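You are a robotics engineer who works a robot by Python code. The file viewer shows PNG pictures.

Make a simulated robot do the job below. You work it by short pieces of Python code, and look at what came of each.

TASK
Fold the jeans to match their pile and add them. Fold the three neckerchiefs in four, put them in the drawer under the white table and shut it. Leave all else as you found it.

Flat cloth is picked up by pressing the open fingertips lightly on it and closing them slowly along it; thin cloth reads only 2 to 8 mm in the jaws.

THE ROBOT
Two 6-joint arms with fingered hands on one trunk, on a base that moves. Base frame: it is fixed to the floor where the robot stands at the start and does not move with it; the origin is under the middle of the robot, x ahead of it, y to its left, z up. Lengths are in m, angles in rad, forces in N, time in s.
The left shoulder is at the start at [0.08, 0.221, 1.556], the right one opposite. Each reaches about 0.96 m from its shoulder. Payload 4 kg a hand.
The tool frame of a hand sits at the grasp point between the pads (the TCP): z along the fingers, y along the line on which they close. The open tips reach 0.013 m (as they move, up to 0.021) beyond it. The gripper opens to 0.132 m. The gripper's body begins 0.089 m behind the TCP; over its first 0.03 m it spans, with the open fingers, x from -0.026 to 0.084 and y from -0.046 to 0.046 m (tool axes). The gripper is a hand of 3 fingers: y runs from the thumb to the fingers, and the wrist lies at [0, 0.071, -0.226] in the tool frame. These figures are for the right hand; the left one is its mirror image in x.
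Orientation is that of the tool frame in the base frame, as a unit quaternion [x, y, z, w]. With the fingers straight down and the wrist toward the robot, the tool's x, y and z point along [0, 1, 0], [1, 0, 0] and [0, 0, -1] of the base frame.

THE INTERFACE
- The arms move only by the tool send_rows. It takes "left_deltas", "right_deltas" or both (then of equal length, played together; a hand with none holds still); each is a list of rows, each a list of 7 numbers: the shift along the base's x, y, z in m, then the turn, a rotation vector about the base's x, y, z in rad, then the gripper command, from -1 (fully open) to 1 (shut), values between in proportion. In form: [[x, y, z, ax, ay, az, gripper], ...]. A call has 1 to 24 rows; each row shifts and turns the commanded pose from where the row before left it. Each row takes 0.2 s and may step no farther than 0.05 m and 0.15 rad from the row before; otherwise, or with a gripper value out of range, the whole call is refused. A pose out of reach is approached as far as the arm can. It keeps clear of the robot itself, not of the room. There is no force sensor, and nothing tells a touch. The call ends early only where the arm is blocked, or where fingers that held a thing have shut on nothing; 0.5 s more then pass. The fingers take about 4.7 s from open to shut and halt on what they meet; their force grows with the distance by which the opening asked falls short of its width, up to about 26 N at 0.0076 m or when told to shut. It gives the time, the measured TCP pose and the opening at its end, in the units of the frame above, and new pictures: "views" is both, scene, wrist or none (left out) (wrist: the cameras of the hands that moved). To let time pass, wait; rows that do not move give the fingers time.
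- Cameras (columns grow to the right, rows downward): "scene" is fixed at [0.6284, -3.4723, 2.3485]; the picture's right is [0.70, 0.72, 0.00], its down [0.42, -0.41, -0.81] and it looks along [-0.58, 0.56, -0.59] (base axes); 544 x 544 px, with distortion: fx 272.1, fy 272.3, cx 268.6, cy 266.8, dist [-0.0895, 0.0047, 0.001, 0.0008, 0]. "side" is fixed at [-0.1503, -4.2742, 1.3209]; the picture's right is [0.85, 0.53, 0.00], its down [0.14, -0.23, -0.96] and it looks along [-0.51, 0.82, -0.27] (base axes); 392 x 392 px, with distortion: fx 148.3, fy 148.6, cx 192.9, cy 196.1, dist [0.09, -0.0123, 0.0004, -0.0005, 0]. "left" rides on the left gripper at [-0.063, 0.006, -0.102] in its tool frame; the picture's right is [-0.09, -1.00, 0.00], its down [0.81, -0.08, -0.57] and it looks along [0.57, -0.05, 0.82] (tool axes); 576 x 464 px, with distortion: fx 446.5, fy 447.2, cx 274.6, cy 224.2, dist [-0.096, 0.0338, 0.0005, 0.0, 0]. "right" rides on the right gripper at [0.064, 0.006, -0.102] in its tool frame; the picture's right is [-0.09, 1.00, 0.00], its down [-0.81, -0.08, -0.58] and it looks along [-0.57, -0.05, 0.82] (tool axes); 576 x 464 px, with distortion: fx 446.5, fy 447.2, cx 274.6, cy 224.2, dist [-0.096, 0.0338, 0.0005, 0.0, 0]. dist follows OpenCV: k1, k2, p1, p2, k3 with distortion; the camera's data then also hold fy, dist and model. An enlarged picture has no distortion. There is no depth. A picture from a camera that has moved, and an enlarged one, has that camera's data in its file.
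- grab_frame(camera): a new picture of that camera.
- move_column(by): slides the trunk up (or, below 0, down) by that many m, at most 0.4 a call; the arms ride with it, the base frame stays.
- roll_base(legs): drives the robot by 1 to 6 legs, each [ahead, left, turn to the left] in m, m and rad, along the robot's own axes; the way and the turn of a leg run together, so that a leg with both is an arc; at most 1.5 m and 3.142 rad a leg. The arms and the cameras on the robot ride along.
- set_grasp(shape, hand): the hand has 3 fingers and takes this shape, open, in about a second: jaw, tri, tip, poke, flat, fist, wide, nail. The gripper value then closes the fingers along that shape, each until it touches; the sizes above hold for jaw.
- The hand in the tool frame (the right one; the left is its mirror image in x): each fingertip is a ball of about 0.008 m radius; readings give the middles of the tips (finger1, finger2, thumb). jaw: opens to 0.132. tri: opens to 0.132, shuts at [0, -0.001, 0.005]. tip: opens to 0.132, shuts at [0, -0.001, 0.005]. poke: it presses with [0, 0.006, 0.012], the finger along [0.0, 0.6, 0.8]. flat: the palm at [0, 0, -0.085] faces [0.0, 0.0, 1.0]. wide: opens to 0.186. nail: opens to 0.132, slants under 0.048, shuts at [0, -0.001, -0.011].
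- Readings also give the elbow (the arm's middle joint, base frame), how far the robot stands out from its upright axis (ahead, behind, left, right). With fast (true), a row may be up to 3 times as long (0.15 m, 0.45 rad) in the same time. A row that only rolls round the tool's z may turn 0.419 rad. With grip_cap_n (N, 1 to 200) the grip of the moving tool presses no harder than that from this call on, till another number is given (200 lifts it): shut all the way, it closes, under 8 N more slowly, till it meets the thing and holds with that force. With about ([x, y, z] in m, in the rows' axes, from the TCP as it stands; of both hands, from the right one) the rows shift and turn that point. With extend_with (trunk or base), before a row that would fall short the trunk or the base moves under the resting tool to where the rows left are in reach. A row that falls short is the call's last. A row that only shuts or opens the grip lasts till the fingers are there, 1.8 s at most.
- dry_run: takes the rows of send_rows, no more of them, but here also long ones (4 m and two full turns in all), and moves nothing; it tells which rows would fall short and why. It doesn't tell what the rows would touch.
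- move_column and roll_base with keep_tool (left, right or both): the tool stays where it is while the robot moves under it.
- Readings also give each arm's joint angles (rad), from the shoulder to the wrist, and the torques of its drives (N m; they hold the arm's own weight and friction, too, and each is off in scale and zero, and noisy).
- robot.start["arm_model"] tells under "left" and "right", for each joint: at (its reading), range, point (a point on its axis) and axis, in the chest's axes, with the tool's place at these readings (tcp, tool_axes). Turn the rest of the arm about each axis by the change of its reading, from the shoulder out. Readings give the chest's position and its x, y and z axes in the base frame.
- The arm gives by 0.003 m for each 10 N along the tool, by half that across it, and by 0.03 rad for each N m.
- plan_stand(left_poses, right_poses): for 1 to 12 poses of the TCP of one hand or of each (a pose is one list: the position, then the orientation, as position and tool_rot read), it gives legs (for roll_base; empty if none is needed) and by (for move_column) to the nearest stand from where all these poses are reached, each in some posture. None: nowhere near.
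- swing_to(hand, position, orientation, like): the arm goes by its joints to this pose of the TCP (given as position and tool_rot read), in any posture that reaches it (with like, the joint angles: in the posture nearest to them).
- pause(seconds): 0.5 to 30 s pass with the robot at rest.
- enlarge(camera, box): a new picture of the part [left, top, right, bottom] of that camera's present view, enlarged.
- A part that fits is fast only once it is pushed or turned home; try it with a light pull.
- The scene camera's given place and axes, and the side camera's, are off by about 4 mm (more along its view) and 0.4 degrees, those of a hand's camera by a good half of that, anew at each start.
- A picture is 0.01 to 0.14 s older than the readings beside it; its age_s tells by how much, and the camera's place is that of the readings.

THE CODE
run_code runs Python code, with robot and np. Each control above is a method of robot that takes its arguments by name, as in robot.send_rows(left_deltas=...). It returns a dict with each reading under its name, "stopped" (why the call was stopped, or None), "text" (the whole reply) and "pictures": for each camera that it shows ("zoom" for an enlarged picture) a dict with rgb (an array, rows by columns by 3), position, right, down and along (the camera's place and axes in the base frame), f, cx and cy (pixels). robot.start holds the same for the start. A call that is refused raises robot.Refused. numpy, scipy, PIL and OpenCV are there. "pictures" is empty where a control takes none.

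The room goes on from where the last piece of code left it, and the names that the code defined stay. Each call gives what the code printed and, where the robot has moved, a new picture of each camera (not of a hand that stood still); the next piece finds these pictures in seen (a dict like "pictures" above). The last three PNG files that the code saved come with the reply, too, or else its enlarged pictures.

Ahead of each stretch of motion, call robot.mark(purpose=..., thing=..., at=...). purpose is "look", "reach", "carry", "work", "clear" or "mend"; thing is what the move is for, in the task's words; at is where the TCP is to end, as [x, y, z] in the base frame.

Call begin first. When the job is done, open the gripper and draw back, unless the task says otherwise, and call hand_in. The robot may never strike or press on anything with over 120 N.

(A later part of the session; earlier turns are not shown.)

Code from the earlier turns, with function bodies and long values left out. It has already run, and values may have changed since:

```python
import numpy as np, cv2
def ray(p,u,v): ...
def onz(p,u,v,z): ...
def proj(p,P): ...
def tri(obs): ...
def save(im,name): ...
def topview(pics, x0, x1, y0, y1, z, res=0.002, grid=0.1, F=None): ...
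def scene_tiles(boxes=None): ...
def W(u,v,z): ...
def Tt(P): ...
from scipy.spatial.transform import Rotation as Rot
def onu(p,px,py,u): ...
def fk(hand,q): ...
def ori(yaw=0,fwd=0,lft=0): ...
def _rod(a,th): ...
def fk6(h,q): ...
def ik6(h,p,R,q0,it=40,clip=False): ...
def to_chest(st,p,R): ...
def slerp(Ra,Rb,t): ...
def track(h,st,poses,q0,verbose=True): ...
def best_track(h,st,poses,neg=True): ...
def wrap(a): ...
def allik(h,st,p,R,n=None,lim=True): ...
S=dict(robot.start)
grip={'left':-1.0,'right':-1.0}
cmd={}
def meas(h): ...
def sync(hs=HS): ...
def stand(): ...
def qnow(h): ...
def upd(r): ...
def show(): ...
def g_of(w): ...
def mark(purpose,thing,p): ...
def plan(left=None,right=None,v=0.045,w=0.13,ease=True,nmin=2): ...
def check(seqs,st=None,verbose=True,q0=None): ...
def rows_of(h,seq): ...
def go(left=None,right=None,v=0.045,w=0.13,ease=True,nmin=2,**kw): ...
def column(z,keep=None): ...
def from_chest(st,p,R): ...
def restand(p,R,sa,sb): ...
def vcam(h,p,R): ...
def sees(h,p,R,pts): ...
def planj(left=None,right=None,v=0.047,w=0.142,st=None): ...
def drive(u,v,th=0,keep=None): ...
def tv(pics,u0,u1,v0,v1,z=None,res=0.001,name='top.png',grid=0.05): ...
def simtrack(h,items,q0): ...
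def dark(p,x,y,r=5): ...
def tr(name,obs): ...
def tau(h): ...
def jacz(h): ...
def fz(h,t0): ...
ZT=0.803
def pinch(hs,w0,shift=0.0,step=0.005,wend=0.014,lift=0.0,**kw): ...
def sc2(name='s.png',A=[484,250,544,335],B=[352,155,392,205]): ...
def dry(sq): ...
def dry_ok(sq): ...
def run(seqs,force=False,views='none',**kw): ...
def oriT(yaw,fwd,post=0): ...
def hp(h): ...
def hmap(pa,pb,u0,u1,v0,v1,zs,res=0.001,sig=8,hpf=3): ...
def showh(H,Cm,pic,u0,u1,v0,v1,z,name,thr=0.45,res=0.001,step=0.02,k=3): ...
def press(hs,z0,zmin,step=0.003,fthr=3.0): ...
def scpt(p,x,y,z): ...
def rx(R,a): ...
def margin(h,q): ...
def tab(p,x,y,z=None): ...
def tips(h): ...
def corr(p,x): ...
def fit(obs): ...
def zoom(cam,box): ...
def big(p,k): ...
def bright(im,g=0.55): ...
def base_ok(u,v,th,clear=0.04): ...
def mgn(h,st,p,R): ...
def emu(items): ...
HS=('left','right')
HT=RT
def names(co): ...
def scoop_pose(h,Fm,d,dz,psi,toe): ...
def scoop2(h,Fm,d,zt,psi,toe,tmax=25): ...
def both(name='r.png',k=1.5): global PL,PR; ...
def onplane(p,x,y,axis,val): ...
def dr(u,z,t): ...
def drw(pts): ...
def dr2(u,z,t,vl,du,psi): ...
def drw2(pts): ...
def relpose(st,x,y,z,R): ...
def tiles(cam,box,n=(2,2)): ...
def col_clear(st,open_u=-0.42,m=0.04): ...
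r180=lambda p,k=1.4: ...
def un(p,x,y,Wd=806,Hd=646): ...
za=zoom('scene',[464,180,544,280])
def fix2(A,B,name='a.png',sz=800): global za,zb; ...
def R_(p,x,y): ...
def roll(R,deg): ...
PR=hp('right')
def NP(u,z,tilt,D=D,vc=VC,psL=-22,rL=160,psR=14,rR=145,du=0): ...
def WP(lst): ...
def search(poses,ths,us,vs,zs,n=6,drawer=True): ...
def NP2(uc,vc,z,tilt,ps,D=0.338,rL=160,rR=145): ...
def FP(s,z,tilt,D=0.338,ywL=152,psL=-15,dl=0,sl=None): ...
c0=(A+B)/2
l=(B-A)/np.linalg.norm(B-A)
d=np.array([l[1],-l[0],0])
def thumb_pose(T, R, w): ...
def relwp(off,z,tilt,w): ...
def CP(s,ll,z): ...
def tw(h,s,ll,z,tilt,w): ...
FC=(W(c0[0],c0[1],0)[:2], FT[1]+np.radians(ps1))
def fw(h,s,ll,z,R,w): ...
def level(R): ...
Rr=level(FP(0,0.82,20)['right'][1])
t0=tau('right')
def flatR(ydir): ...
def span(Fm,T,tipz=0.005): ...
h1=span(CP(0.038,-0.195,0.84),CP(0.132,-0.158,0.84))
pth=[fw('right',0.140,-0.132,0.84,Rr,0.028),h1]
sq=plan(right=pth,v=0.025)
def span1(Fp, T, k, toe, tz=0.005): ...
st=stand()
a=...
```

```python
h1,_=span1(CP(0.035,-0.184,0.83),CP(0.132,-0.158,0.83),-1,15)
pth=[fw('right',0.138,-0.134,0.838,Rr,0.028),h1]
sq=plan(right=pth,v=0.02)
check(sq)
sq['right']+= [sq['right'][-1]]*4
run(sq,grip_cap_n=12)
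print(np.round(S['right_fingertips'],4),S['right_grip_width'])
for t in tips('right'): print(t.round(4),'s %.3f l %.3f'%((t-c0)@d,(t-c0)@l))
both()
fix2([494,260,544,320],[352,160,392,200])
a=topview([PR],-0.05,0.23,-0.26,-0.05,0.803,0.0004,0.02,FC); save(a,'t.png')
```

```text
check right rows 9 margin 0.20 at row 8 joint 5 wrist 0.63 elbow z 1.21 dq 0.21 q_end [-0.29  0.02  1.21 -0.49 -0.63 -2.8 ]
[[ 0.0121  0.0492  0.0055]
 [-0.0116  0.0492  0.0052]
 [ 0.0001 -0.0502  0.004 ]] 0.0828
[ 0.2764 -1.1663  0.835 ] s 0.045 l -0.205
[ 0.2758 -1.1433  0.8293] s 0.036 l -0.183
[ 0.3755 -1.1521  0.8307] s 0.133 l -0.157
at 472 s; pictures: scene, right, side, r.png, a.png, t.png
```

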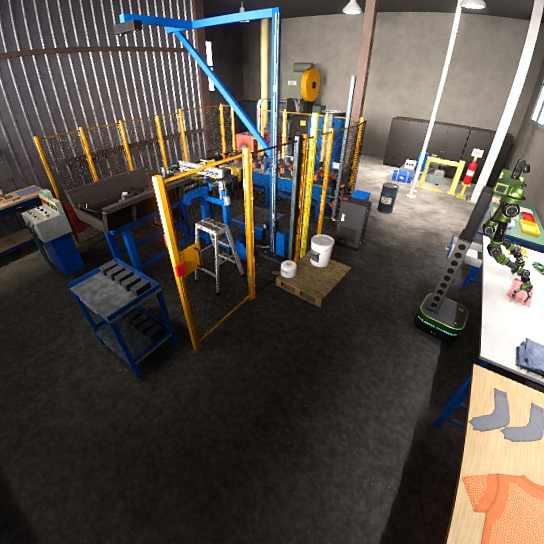

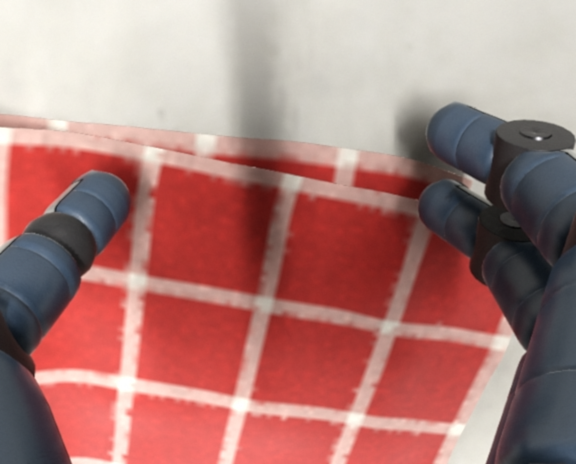

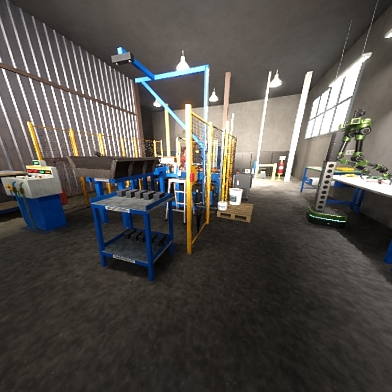

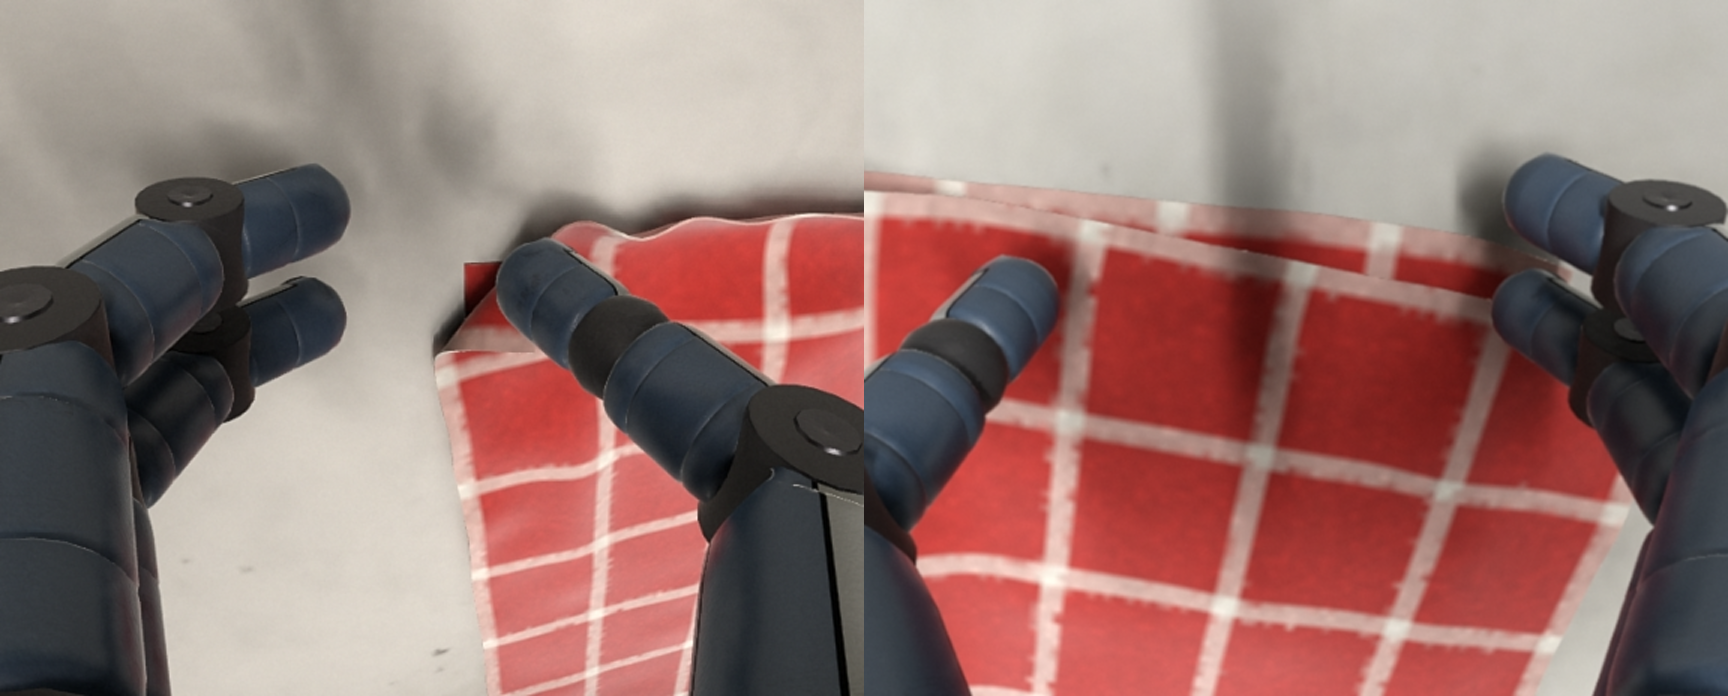

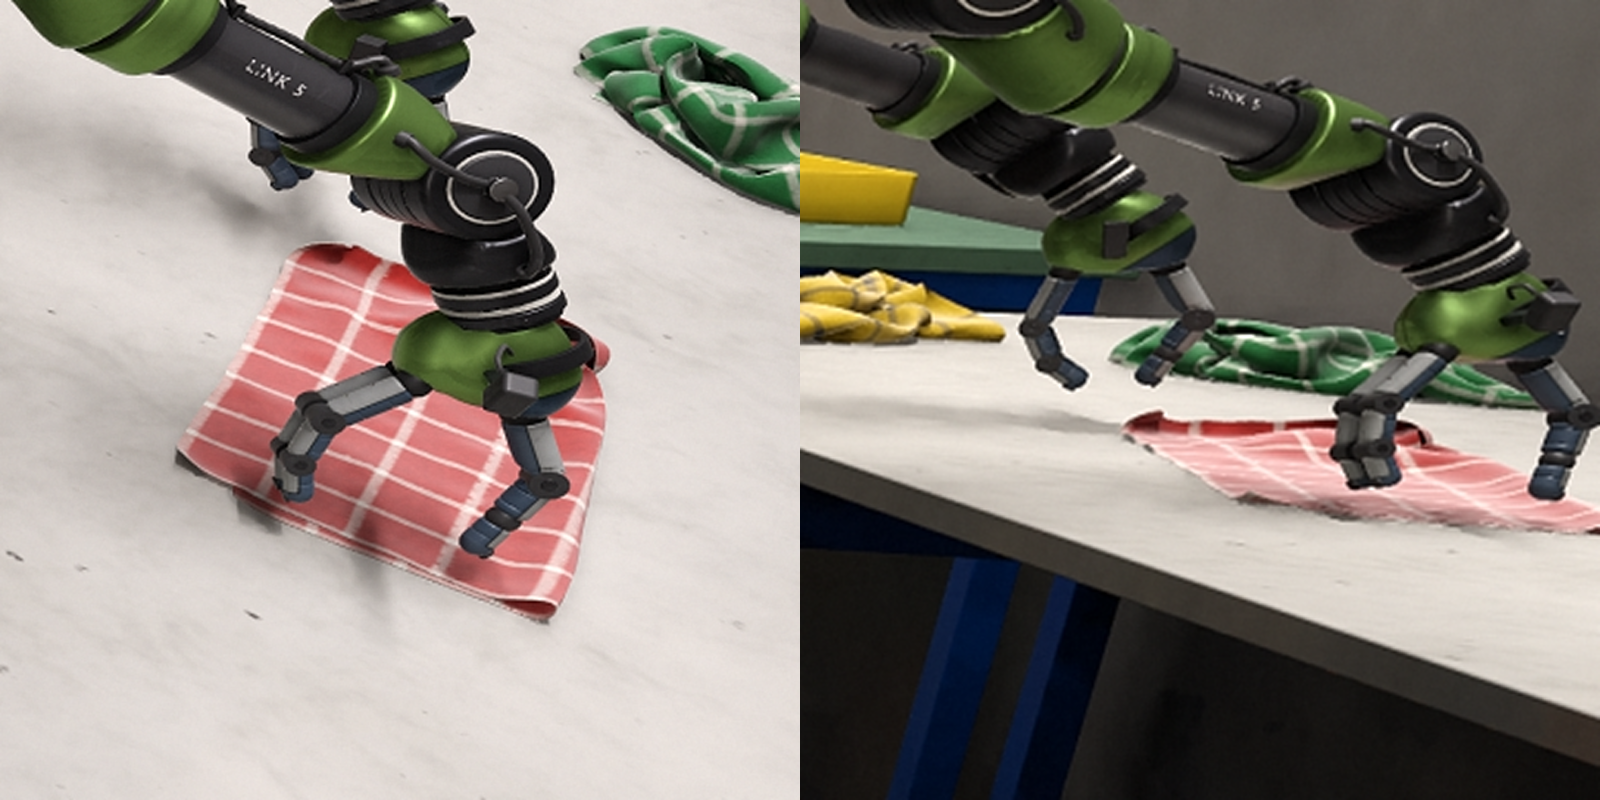

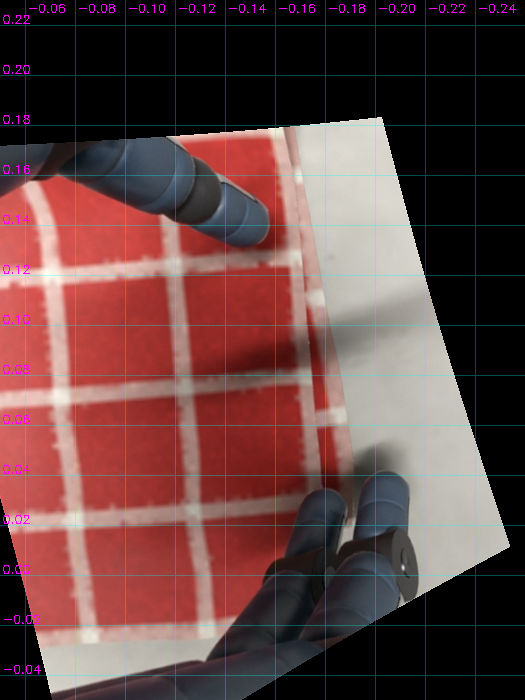

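```python
a0,_=span1(CP(0.035,-0.1865,0.8090),CP(0.130,-0.153,0.8090),-1,15)
sq=plan(right=[a0],v=0.006)
n=8
for k in range(1,n+1):
    f=k/n; a,_=span1(CP(0.035,-0.1865,0.8090),CP(0.130+0.032*f,-0.153-0.009*f,0.8090),-1,15); sq['right'].append(a)
sq['right'].append(a)
t0=tau('right')
run(sq,grip_cap_n=12)
for t in tips('right'): print(t.round(4),'s %.3f l %.3f'%((t-c0)@d,(t-c0)@l))
print(fz('right',t0))
both()
fix2([494,260,544,320],[352,160,392,200])
a=topview([PR],-0.05,0.23,-0.26,-0.05,0.803,0.0004,0.02,FC); save(a,'t.png')
```

```text
[ 0.2851 -1.1695  0.8153] s 0.054 l -0.205
[ 0.2829 -1.1462  0.809 ] s 0.044 l -0.183
[ 0.3921 -1.166   0.8107] s 0.153 l -0.164
2.382218305215495
at 476 s; pictures: scene, right, side, r.png, a.png, t.png
```

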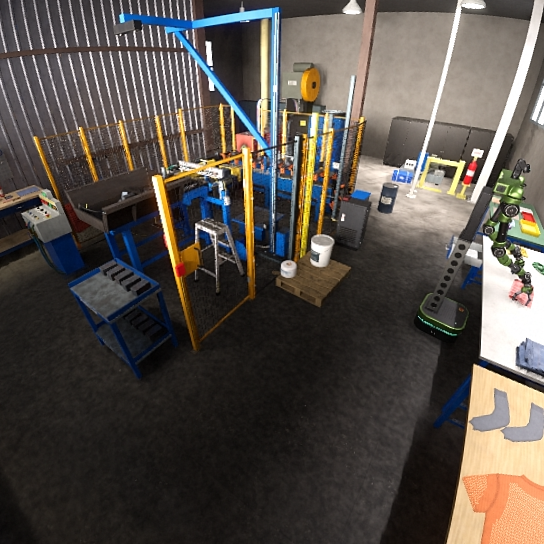

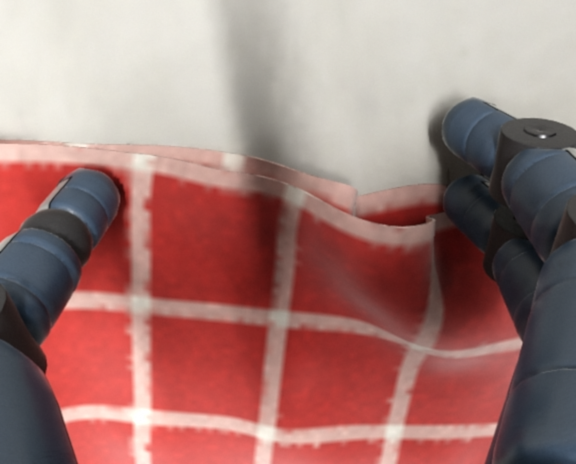

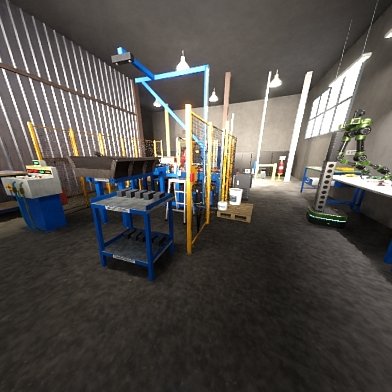

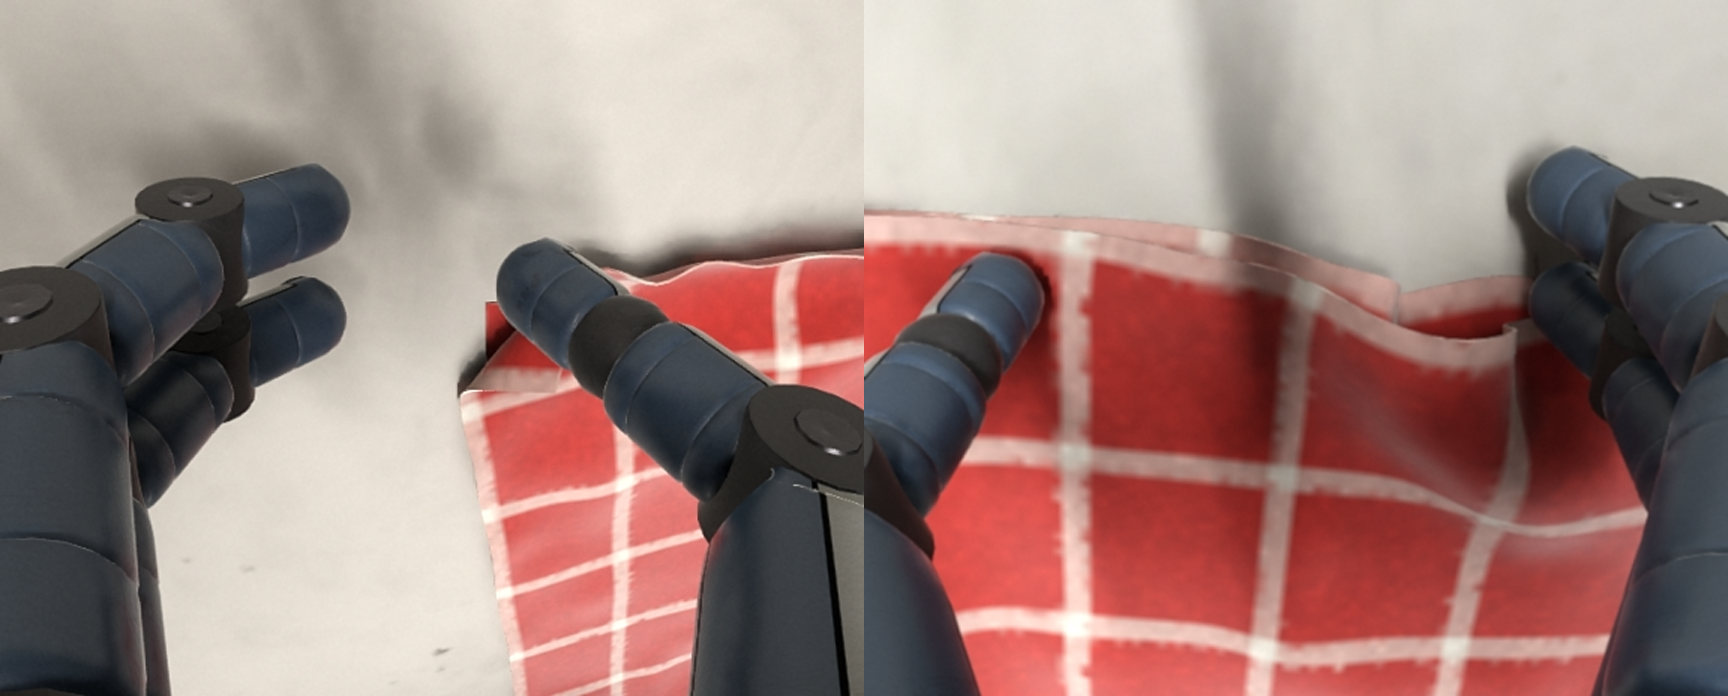

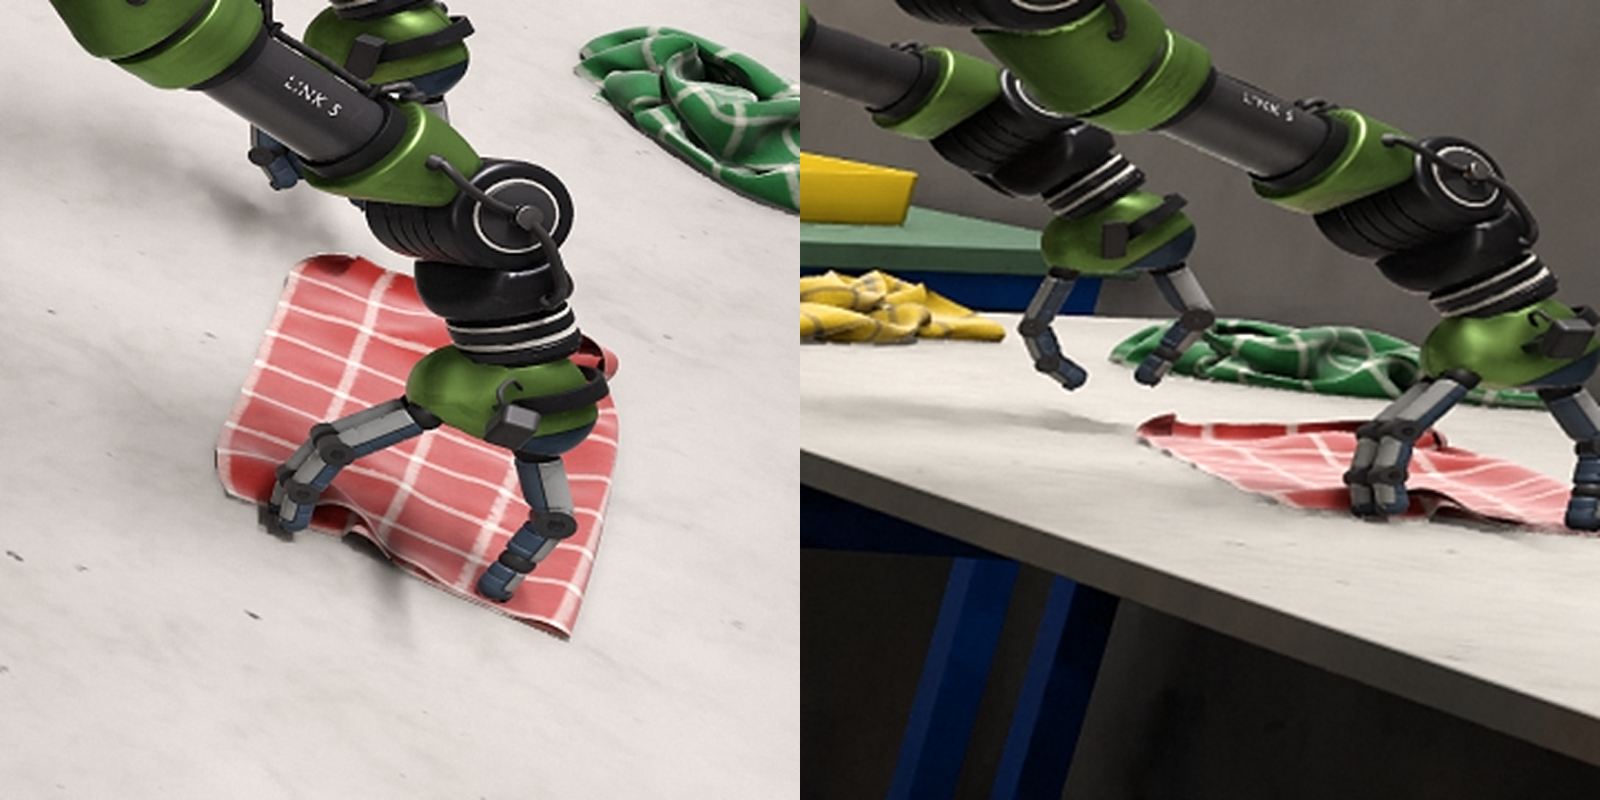

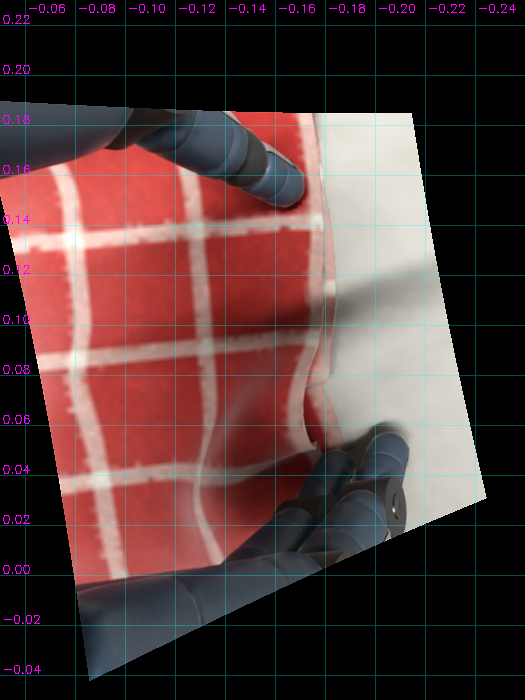

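```python
print(grip,S['right_grip_width'],np.round(S['right_fingertips'],4), meas('right')[0]-cmd['right'][0])
print(S['text'][:1500])
```

```text
{'left': 0.5757575757575757, 'right': -0.6936929309829181} 0.1055 [[ 0.012   0.0527  0.0068]
 [-0.012   0.0565  0.007 ]
 [ 0.0002 -0.0538  0.006 ]] [0.00188882 0.00077581 0.00222415]
clock: 475.7
left_position: [0.9484, -0.3427, 0.8495]
left_tool_rot: [-0.595, 0.799, -0.055, 0.065]
left_grip_width: 0.0271
left_shape: jaw
left_fingertips: [[-0.012, 0.0227, 0.0055], [0.0122, 0.0217, 0.0055], [0.0, -0.0231, 0.0043]]
left_joint angles: [0.225, -0.264, 0.0, 1.501, 0.773, -0.593, 2.039]
left_joint torques: [0.26, 4.26, -0.3, 7.36, 0.24, 0.28, -0.03]
left_elbow: [0.544, -0.409, 1.208]
right_position: [1.0508, -0.7591, 0.8176]
right_tool_rot: [0.745, -0.655, 0.09, 0.094]
right_grip_width: 0.1055
right_shape: jaw
right_fingertips: [[0.012, 0.0527, 0.0068], [-0.012, 0.0565, 0.007], [0.0002, -0.0538, 0.006]]
right_joint angles: [-0.276, 0.087, 0.0, 1.07, -0.614, -0.599, -2.611]
right_joint torques: [0.45, 8.33, -0.24, 4.07, 0.02, -0.03, 0.13]
right_elbow: [0.696, -0.809, 1.21]
right joints allow a turn about the tool's z of: [1.396, -0.175]
trunk travel left (down, up): [-0.832, 0.008]
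robot x, y, heading: [0.533, -0.6195, 0.061]
stands out: [0.58, 0.29, 0.34, 0.31]
chest position: [0.5376, -0.6161, 1.5798]
chest axes: [[0.9981, 0.0613, -0.001], [-0.0613, 0.9981, -0.0004], [0.001, 0.0005, 1.0]]
at 476 s; pictures: none, as the robot has not moved
```

```python
p,R=cmd['right']; g=grip['right']
run({'right':[(p+[0,0,0.0008],R,g),(p+[0,0,0.0016],R,g),(p+[0,0,0.0016],R,g)]},grip_cap_n=12)
for t in tips('right'): print(t.round(4),'s %.3f l %.3f'%((t-c0)@d,(t-c0)@l))
print(fz('right',t0),S['right_grip_width'],meas('right')[0]-cmd['right'][0])
PR=hp('right')
fix2([494,260,544,320],[352,160,392,200])
a=topview([PR],-0.05,0.23,-0.26,-0.05,0.803,0.0004,0.02,FC); save(a,'t.png')
```

```text
[ 0.2807 -1.1687  0.8153] s 0.050 l -0.205
[ 0.2822 -1.1459  0.8087] s 0.043 l -0.183
[ 0.3943 -1.1661  0.8106] s 0.156 l -0.163
-1.1807159141854178 0.099 [ 0.00067305  0.00081971 -0.00027585]
at 477 s; pictures: scene, right, side, a.png, t.png
```

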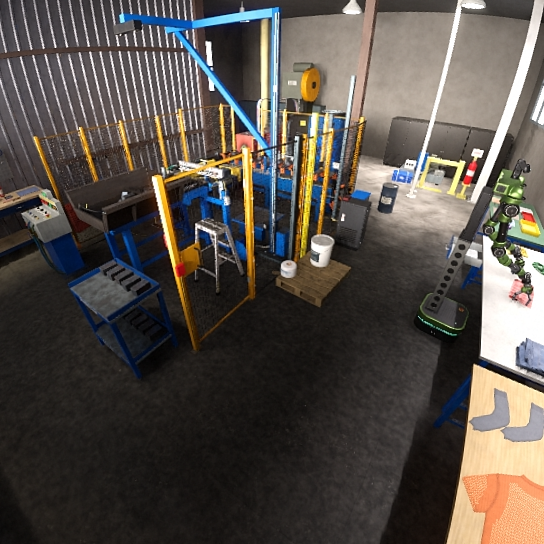

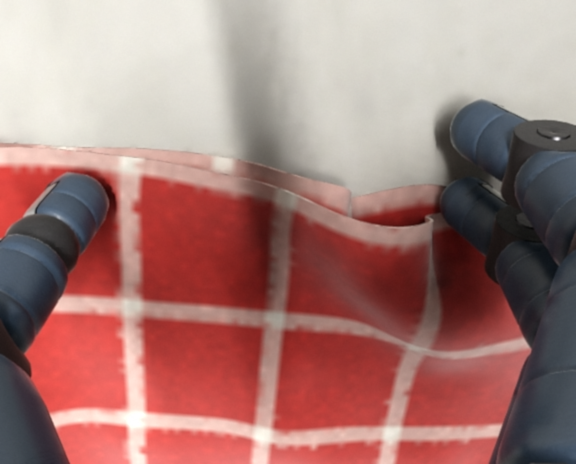

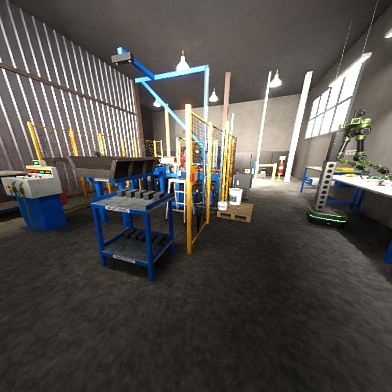

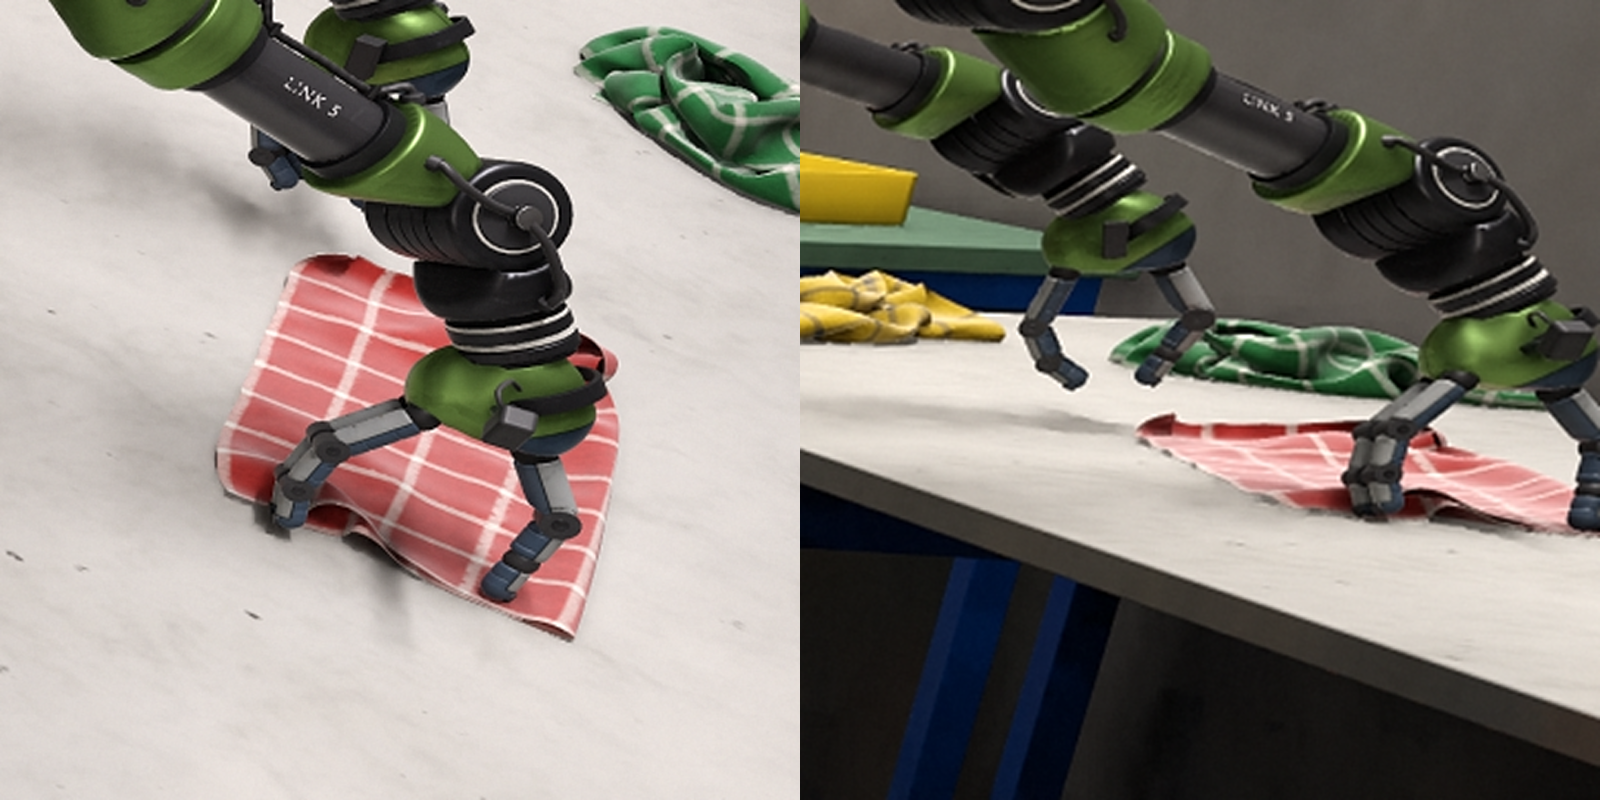

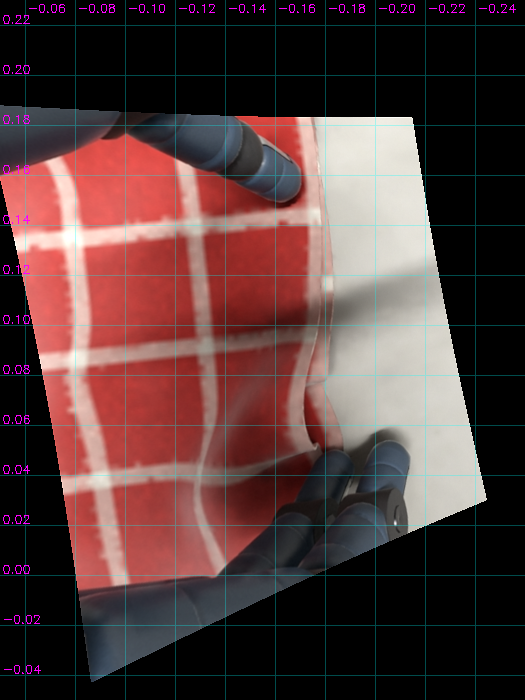

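```python
p,R=cmd['right']
run({'right':[(p+[0,0,0.0004],R,g_of(0.120)),(p+[0,0,0.0004],R,g_of(0.126)),(p+[0,0,0.0004],R,g_of(0.126))]},grip_cap_n=26)
for t in tips('right'): print(t.round(4),'s %.3f l %.3f'%((t-c0)@d,(t-c0)@l))
print(fz('right',t0),S['right_grip_width'],meas('right')[0]-cmd['right'][0],np.round(S['right_fingertips'],4))
PR=hp('right')
fix2([494,260,544,320],[352,160,392,200])
a=topview([PR],-0.05,0.23,-0.26,-0.05,0.803,0.0004,0.02,FC); save(a,'t.png')
```

```text
[ 0.2663 -1.1672  0.8169] s 0.036 l -0.209
[ 0.2677 -1.1442  0.8107] s 0.029 l -0.187
[ 0.4094 -1.1669  0.8115] s 0.170 l -0.159
-2.0357077049668524 0.1255 [ 0.00079102  0.0008977  -0.00037585] [[ 0.0116  0.0706  0.005 ]
 [-0.0123  0.0708  0.0051]
 [ 0.0003 -0.0722  0.0039]]
at 478 s; pictures: scene, right, side, a.png, t.png
```

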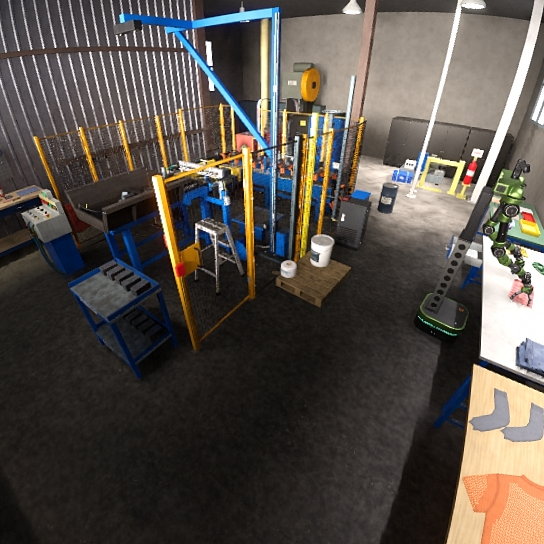

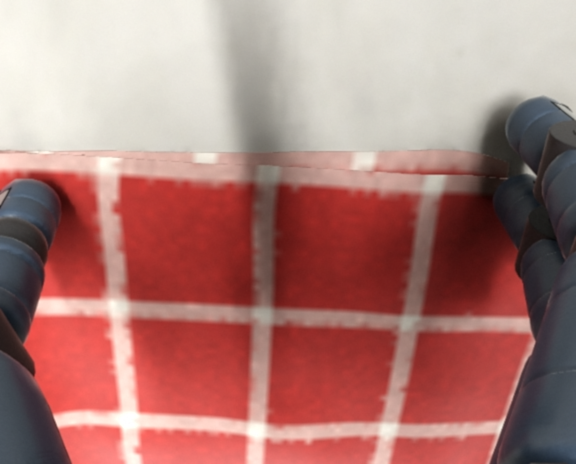

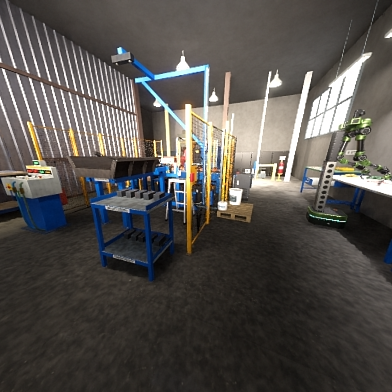

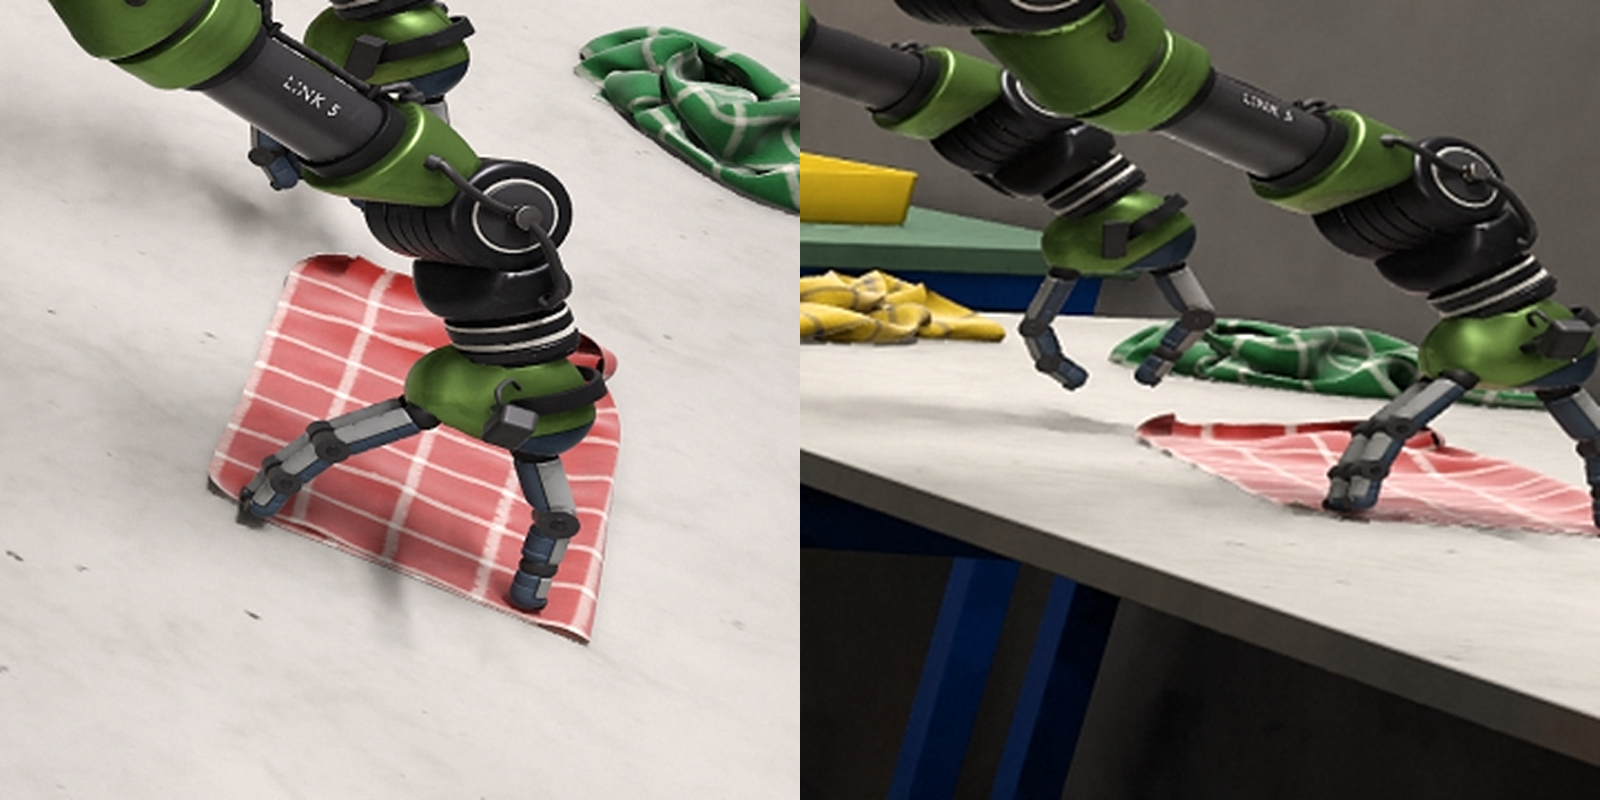

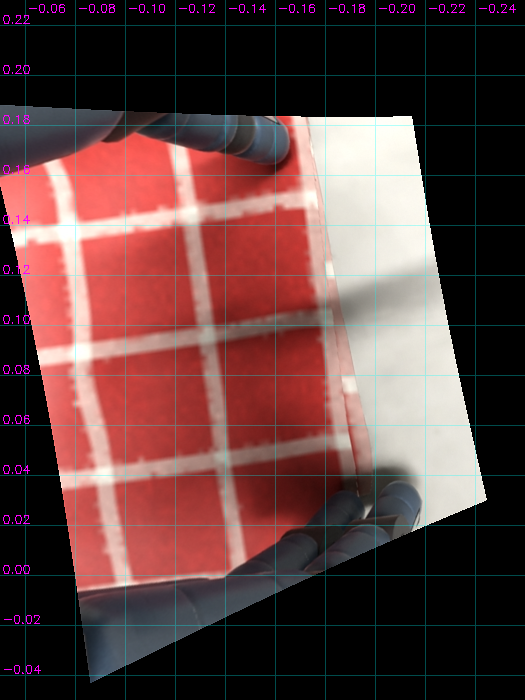

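```python
cc=CP(0.075,0.015,0.814); ps2=-12.5
def MP(c,ps,z,tilt,g,sep=0.138,toe=19,off=0.0):
    dd=np.array([np.cos(np.radians(ps)),np.sin(np.radians(ps)),0]); ll=np.array([-dd[1],dd[0],0]); q=np.array([c[0],c[1],z])+off*ll
    return {'left':(q-dd*sep/2,HT('left',ps+90,tilt,toe),g),'right':(q+dd*sep/2,HT('right',ps+90,tilt,toe),g)}
ps_=[]
for z,t,o in [(0.814,2,0),(0.88,15,0),(1.02,52,0.02)]:
    m=MP(cc,ps2,z,t,1,off=o); ps_+=[(h,m[h][0],m[h][1]) for h in HS]
res=search(ps_,[40,48,56,64],[-0.10,-0.06,-0.02],[-1.05,-1.12,-1.19,-1.26,-1.33],[1.58],n=10)
```

```text
(0.16, -0.06, -1.05, 40, 1.58, array([0.54, 0.18, 0.58, 0.17, 0.52, 0.16]))
(0.14, -0.06, -1.05, 48, 1.58, array([0.38, 0.3 , 0.66, 0.16, 0.55, 0.14]))
(0.04, -0.06, -1.12, 48, 1.58, array([0.38, 0.04, 0.64, 0.16, 0.57, 0.19]))
(-0.04, -0.1, -1.26, 40, 1.58, array([-0.04]))
(-0.14, -0.1, -1.05, 48, 1.58, array([-0.14]))
(-0.14, -0.1, -1.12, 48, 1.58, array([-0.14]))
(-9.0, -0.1, -1.05, 40, 1.58, array([ 0.3, -9. ]))
(-9.0, -0.1, -1.12, 40, 1.58, array([ 0.32, -9.  ]))
(-9.0, -0.1, -1.19, 40, 1.58, array([ 0.24, -9.  ]))
(-9.0, -0.1, -1.33, 40, 1.58, array([-9]))
at 478 s; pictures: none, as the robot has not moved
```

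```python
stN=(-0.06,-1.05,np.radians(45),1.58)
def xfer(stA,stB,pose):
    # pose as it is at stand stA -> the same pose relative to the robot at stand stB
    p,R=pose[0],pose[1]; Ra=Rot.from_euler('z',stA[2]).as_matrix(); Rb=Rot.from_euler('z',stB[2]).as_matrix()
    rel=Ra.T@(np.array(p)-[stA[0],stA[1],0]); return (np.array([stB[0],stB[1],0])+Rb@rel+[0,0,stB[3]-stA[3]],Rb@Ra.T@R)+tuple(pose[2:])
st=stand()
m=MP(cc,ps2,0.885,16,g_of(0.05))
tg={h:xfer(stN,st,m[h]) for h in HS}
for h in HS: print(h,cmd[h][0].round(3),tg[h][0].round(3),qnow(h).round(2),mgn(h,st,*tg[h][:2]))
up={'left':(cmd['left'][0]+[0,0,0.02],cmd['left'][1],g_of(0.05)),'right':(cmd['right'][0]+[0,0,0.05],cmd['right'][1],grip['right'])}
sq=planj(left=[up['left'],tg['left']],right=[up['right'],tg['right']])
check(sq)
for a,b in zip(sq['left'],sq['right']):
    wa=a[0]+a[1]@[0,0.03,-0.15]; wb=b[0]+b[1]@[0,0.03,-0.15]
    print(a[0].round(3),b[0].round(3),round(np.linalg.norm(a[0]-b[0]),3),round(np.linalg.norm(wa-wb),3))
```

```text
left [ 0.321 -0.732  0.85 ] [ 0.159 -1.162  0.885] [ 0.22 -0.26  1.5   0.77 -0.59  2.04] (np.float64(0.6277410063658064), array([-1.01734999,  0.12774101,  1.24642271,  0.47654541, -1.13740172,
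        1.27347527]))
right [ 0.337 -1.161  0.817] [ 0.216 -1.288  0.885] [-0.28  0.09  1.07 -0.61 -0.6  -2.61] (np.float64(0.1569115988734906), array([ 0.38557957,  0.08797687,  1.29437529, -0.20656859, -1.8502184 ,
       -1.12284784]))
check left rows 43 margin 0.22 at row 3 joint 1 wrist 0.61 elbow z 1.20 dq 0.06 q_end [-1.02  0.13  1.25  0.48 -1.14  1.27]
check right rows 43 margin 0.16 at row 42 joint 4 wrist 0.63 elbow z 1.21 dq 0.12 q_end [ 0.39  0.09  1.29 -0.21 -1.85 -1.12]
[ 0.321 -0.732  0.855] [ 0.339 -1.161  0.829] 0.43 0.412
[ 0.322 -0.732  0.865] [ 0.341 -1.161  0.854] 0.43 0.412
[ 0.321 -0.732  0.87 ] [ 0.338 -1.161  0.867] 0.429 0.411
[ 0.318 -0.732  0.869] [ 0.328 -1.161  0.865] 0.429 0.411
[ 0.315 -0.732  0.867] [ 0.318 -1.162  0.863] 0.429 0.411
[ 0.313 -0.733  0.866] [ 0.308 -1.162  0.861] 0.429 0.411
[ 0.31  -0.735  0.865] [ 0.298 -1.163  0.86 ] 0.428 0.41
[ 0.307 -0.737  0.864] [ 0.288 -1.164  0.859] 0.427 0.41
[ 0.305 -0.739  0.863] [ 0.278 -1.164  0.859] 0.426 0.409
[ 0.302 -0.742  0.862] [ 0.268 -1.165  0.858] 0.425 0.407
[ 0.3   -0.745  0.861] [ 0.259 -1.166  0.859] 0.423 0.406
[ 0.298 -0.749  0.86 ] [ 0.249 -1.167  0.859] 0.421 0.404
[ 0.296 -0.753  0.859] [ 0.24  -1.167  0.86 ] 0.418 0.402
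[ 0.294 -0.757  0.859] [ 0.231 -1.168  0.861] 0.415 0.4
[ 0.292 -0.762  0.858] [ 0.223 -1.168  0.863] 0.412 0.398
[ 0.29  -0.768  0.857] [ 0.214 -1.169  0.865] 0.408 0.395
[ 0.289 -0.774  0.857] [ 0.206 -1.169  0.867] 0.404 0.393
[ 0.288 -0.78   0.856] [ 0.199 -1.17   0.869] 0.4 0.389
[ 0.287 -0.787  0.856] [ 0.192 -1.17   0.872] 0.395 0.386
[ 0.286 -0.794  0.856] [ 0.186 -1.17   0.874] 0.39 0.382
[ 0.285 -0.801  0.856] [ 0.18  -1.17   0.877] 0.384 0.378
[ 0.284 -0.81   0.855] [ 0.175 -1.17   0.88 ] 0.377 0.374
[ 0.283 -0.818  0.855] [ 0.17  -1.17   0.882] 0.37 0.369
[ 0.282 -0.828  0.855] [ 0.166 -1.17   0.885] 0.362 0.364
[ 0.281 -0.838  0.855] [ 0.163 -1.17   0.888] 0.354 0.358
[ 0.281 -0.849  0.855] [ 0.16 -1.17  0.89] 0.344 0.352
[ 0.28  -0.86   0.856] [ 0.159 -1.17   0.893] 0.334 0.345
[ 0.279 -0.873  0.856] [ 0.158 -1.171  0.895] 0.324 0.339
[ 0.277 -0.886  0.856] [ 0.158 -1.171  0.896] 0.312 0.331
[ 0.275 -0.9    0.857] [ 0.159 -1.173  0.898] 0.299 0.323
[ 0.273 -0.915  0.858] [ 0.16  -1.175  0.899] 0.286 0.315
[ 0.27  -0.932  0.858] [ 0.163 -1.177  0.9  ] 0.271 0.307
[ 0.267 -0.949  0.86 ] [ 0.166 -1.181  0.9  ] 0.256 0.298
[ 0.263 -0.967  0.861] [ 0.17  -1.185  0.9  ] 0.24 0.289
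[ 0.257 -0.987  0.862] [ 0.175 -1.191  0.899] 0.223 0.28
[ 0.25  -1.007  0.864] [ 0.18  -1.198  0.898] 0.206 0.271
[ 0.242 -1.029  0.866] [ 0.186 -1.206  0.897] 0.189 0.262
[ 0.232 -1.051  0.869] [ 0.192 -1.216  0.895] 0.172 0.254
[ 0.22  -1.075  0.871] [ 0.198 -1.228  0.893] 0.157 0.247
[ 0.206 -1.099  0.875] [ 0.204 -1.243  0.89 ] 0.144 0.241
[ 0.189 -1.124  0.878] [ 0.21  -1.259  0.888] 0.137 0.237
[ 0.17  -1.149  0.883] [ 0.214 -1.277  0.886] 0.136 0.235
[ 0.159 -1.162  0.885] [ 0.216 -1.288  0.885] 0.138 0.236
at 478 s; pictures: none, as the robot has not moved
```

```python
def retime(sq,v=0.045,w=0.135,dq=0.22,st=None):
    st=st or stand(); hs=list(sq); P={h:[cmd[h][0]]+[x[0] for x in sq[h]] for h in hs}; Rs={h:[cmd[h][1]]+[x[1] for x in sq[h]] for h in hs}; G={h:[grip[h]]+[x[2] for x in sq[h]] for h in hs}
    n=len(sq[hs[0]]); ds=np.full(n,1e-4)
    for h in hs:
        q=qnow(h)
        for i in range(n):
            qn,_=ik6(h,*to_chest(st,P[h][i+1],Rs[h][i+1]),q)
            ds[i]=max(ds[i],np.linalg.norm(P[h][i+1]-P[h][i])/v,Rot.from_matrix(Rs[h][i+1]@Rs[h][i].T).magnitude()/w,np.abs(qn-q).max()/dq); q=qn
    T=np.r_[0,np.cumsum(ds)]; N=int(np.ceil(T[-1]+1)); wt=np.ones(N)
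    if N>3: wt[0]=wt[-1]=0.5
    ts=np.minimum(np.cumsum(wt)/wt.sum()*T[-1],T[-1]); out={}
    for h in hs:
        seq=[]
        for t in ts:
            i=max(0,min(np.searchsorted(T,t-1e-9)-1,n-1)); f=min(1,(t-T[i])/(T[i+1]-T[i]))
            seq.append((P[h][i]*(1-f)+P[h][i+1]*f,slerp(Rs[h][i],Rs[h][i+1],f),G[h][i+1]))
        out[h]=seq
    return out
up={'left':(cmd['left'][0]+[0,-0.01,0.035],cmd['left'][1],g_of(0.05)),'right':(cmd['right'][0]+[0,0,0.06],cmd['right'][1],grip['right'])}
sq=retime(planj(left=[up['left'],tg['left']],right=[up['right'],tg['right']]))
check(sq)
mark('reach','red neckerchief: middle line for the second fold',cc)
run(sq)
drive(*stN[:3])
print(stand())
both()
fix2([494,260,544,320],[352,160,392,200])
```

```text
check left rows 25 margin 0.20 at row 2 joint 1 wrist 0.61 elbow z 1.20 dq 0.10 q_end [-1.02  0.13  1.25  0.48 -1.14  1.27]
check right rows 25 margin 0.16 at row 24 joint 4 wrist 0.65 elbow z 1.21 dq 0.18 q_end [ 0.39  0.09  1.29 -0.21 -1.85 -1.12]
(np.float64(-0.05472642289241722), np.float64(-1.0492345918036634), np.float64(0.7677635372450538), 1.5798)
at 488 s; pictures: scene, right, left, side, r.png, a.png
```

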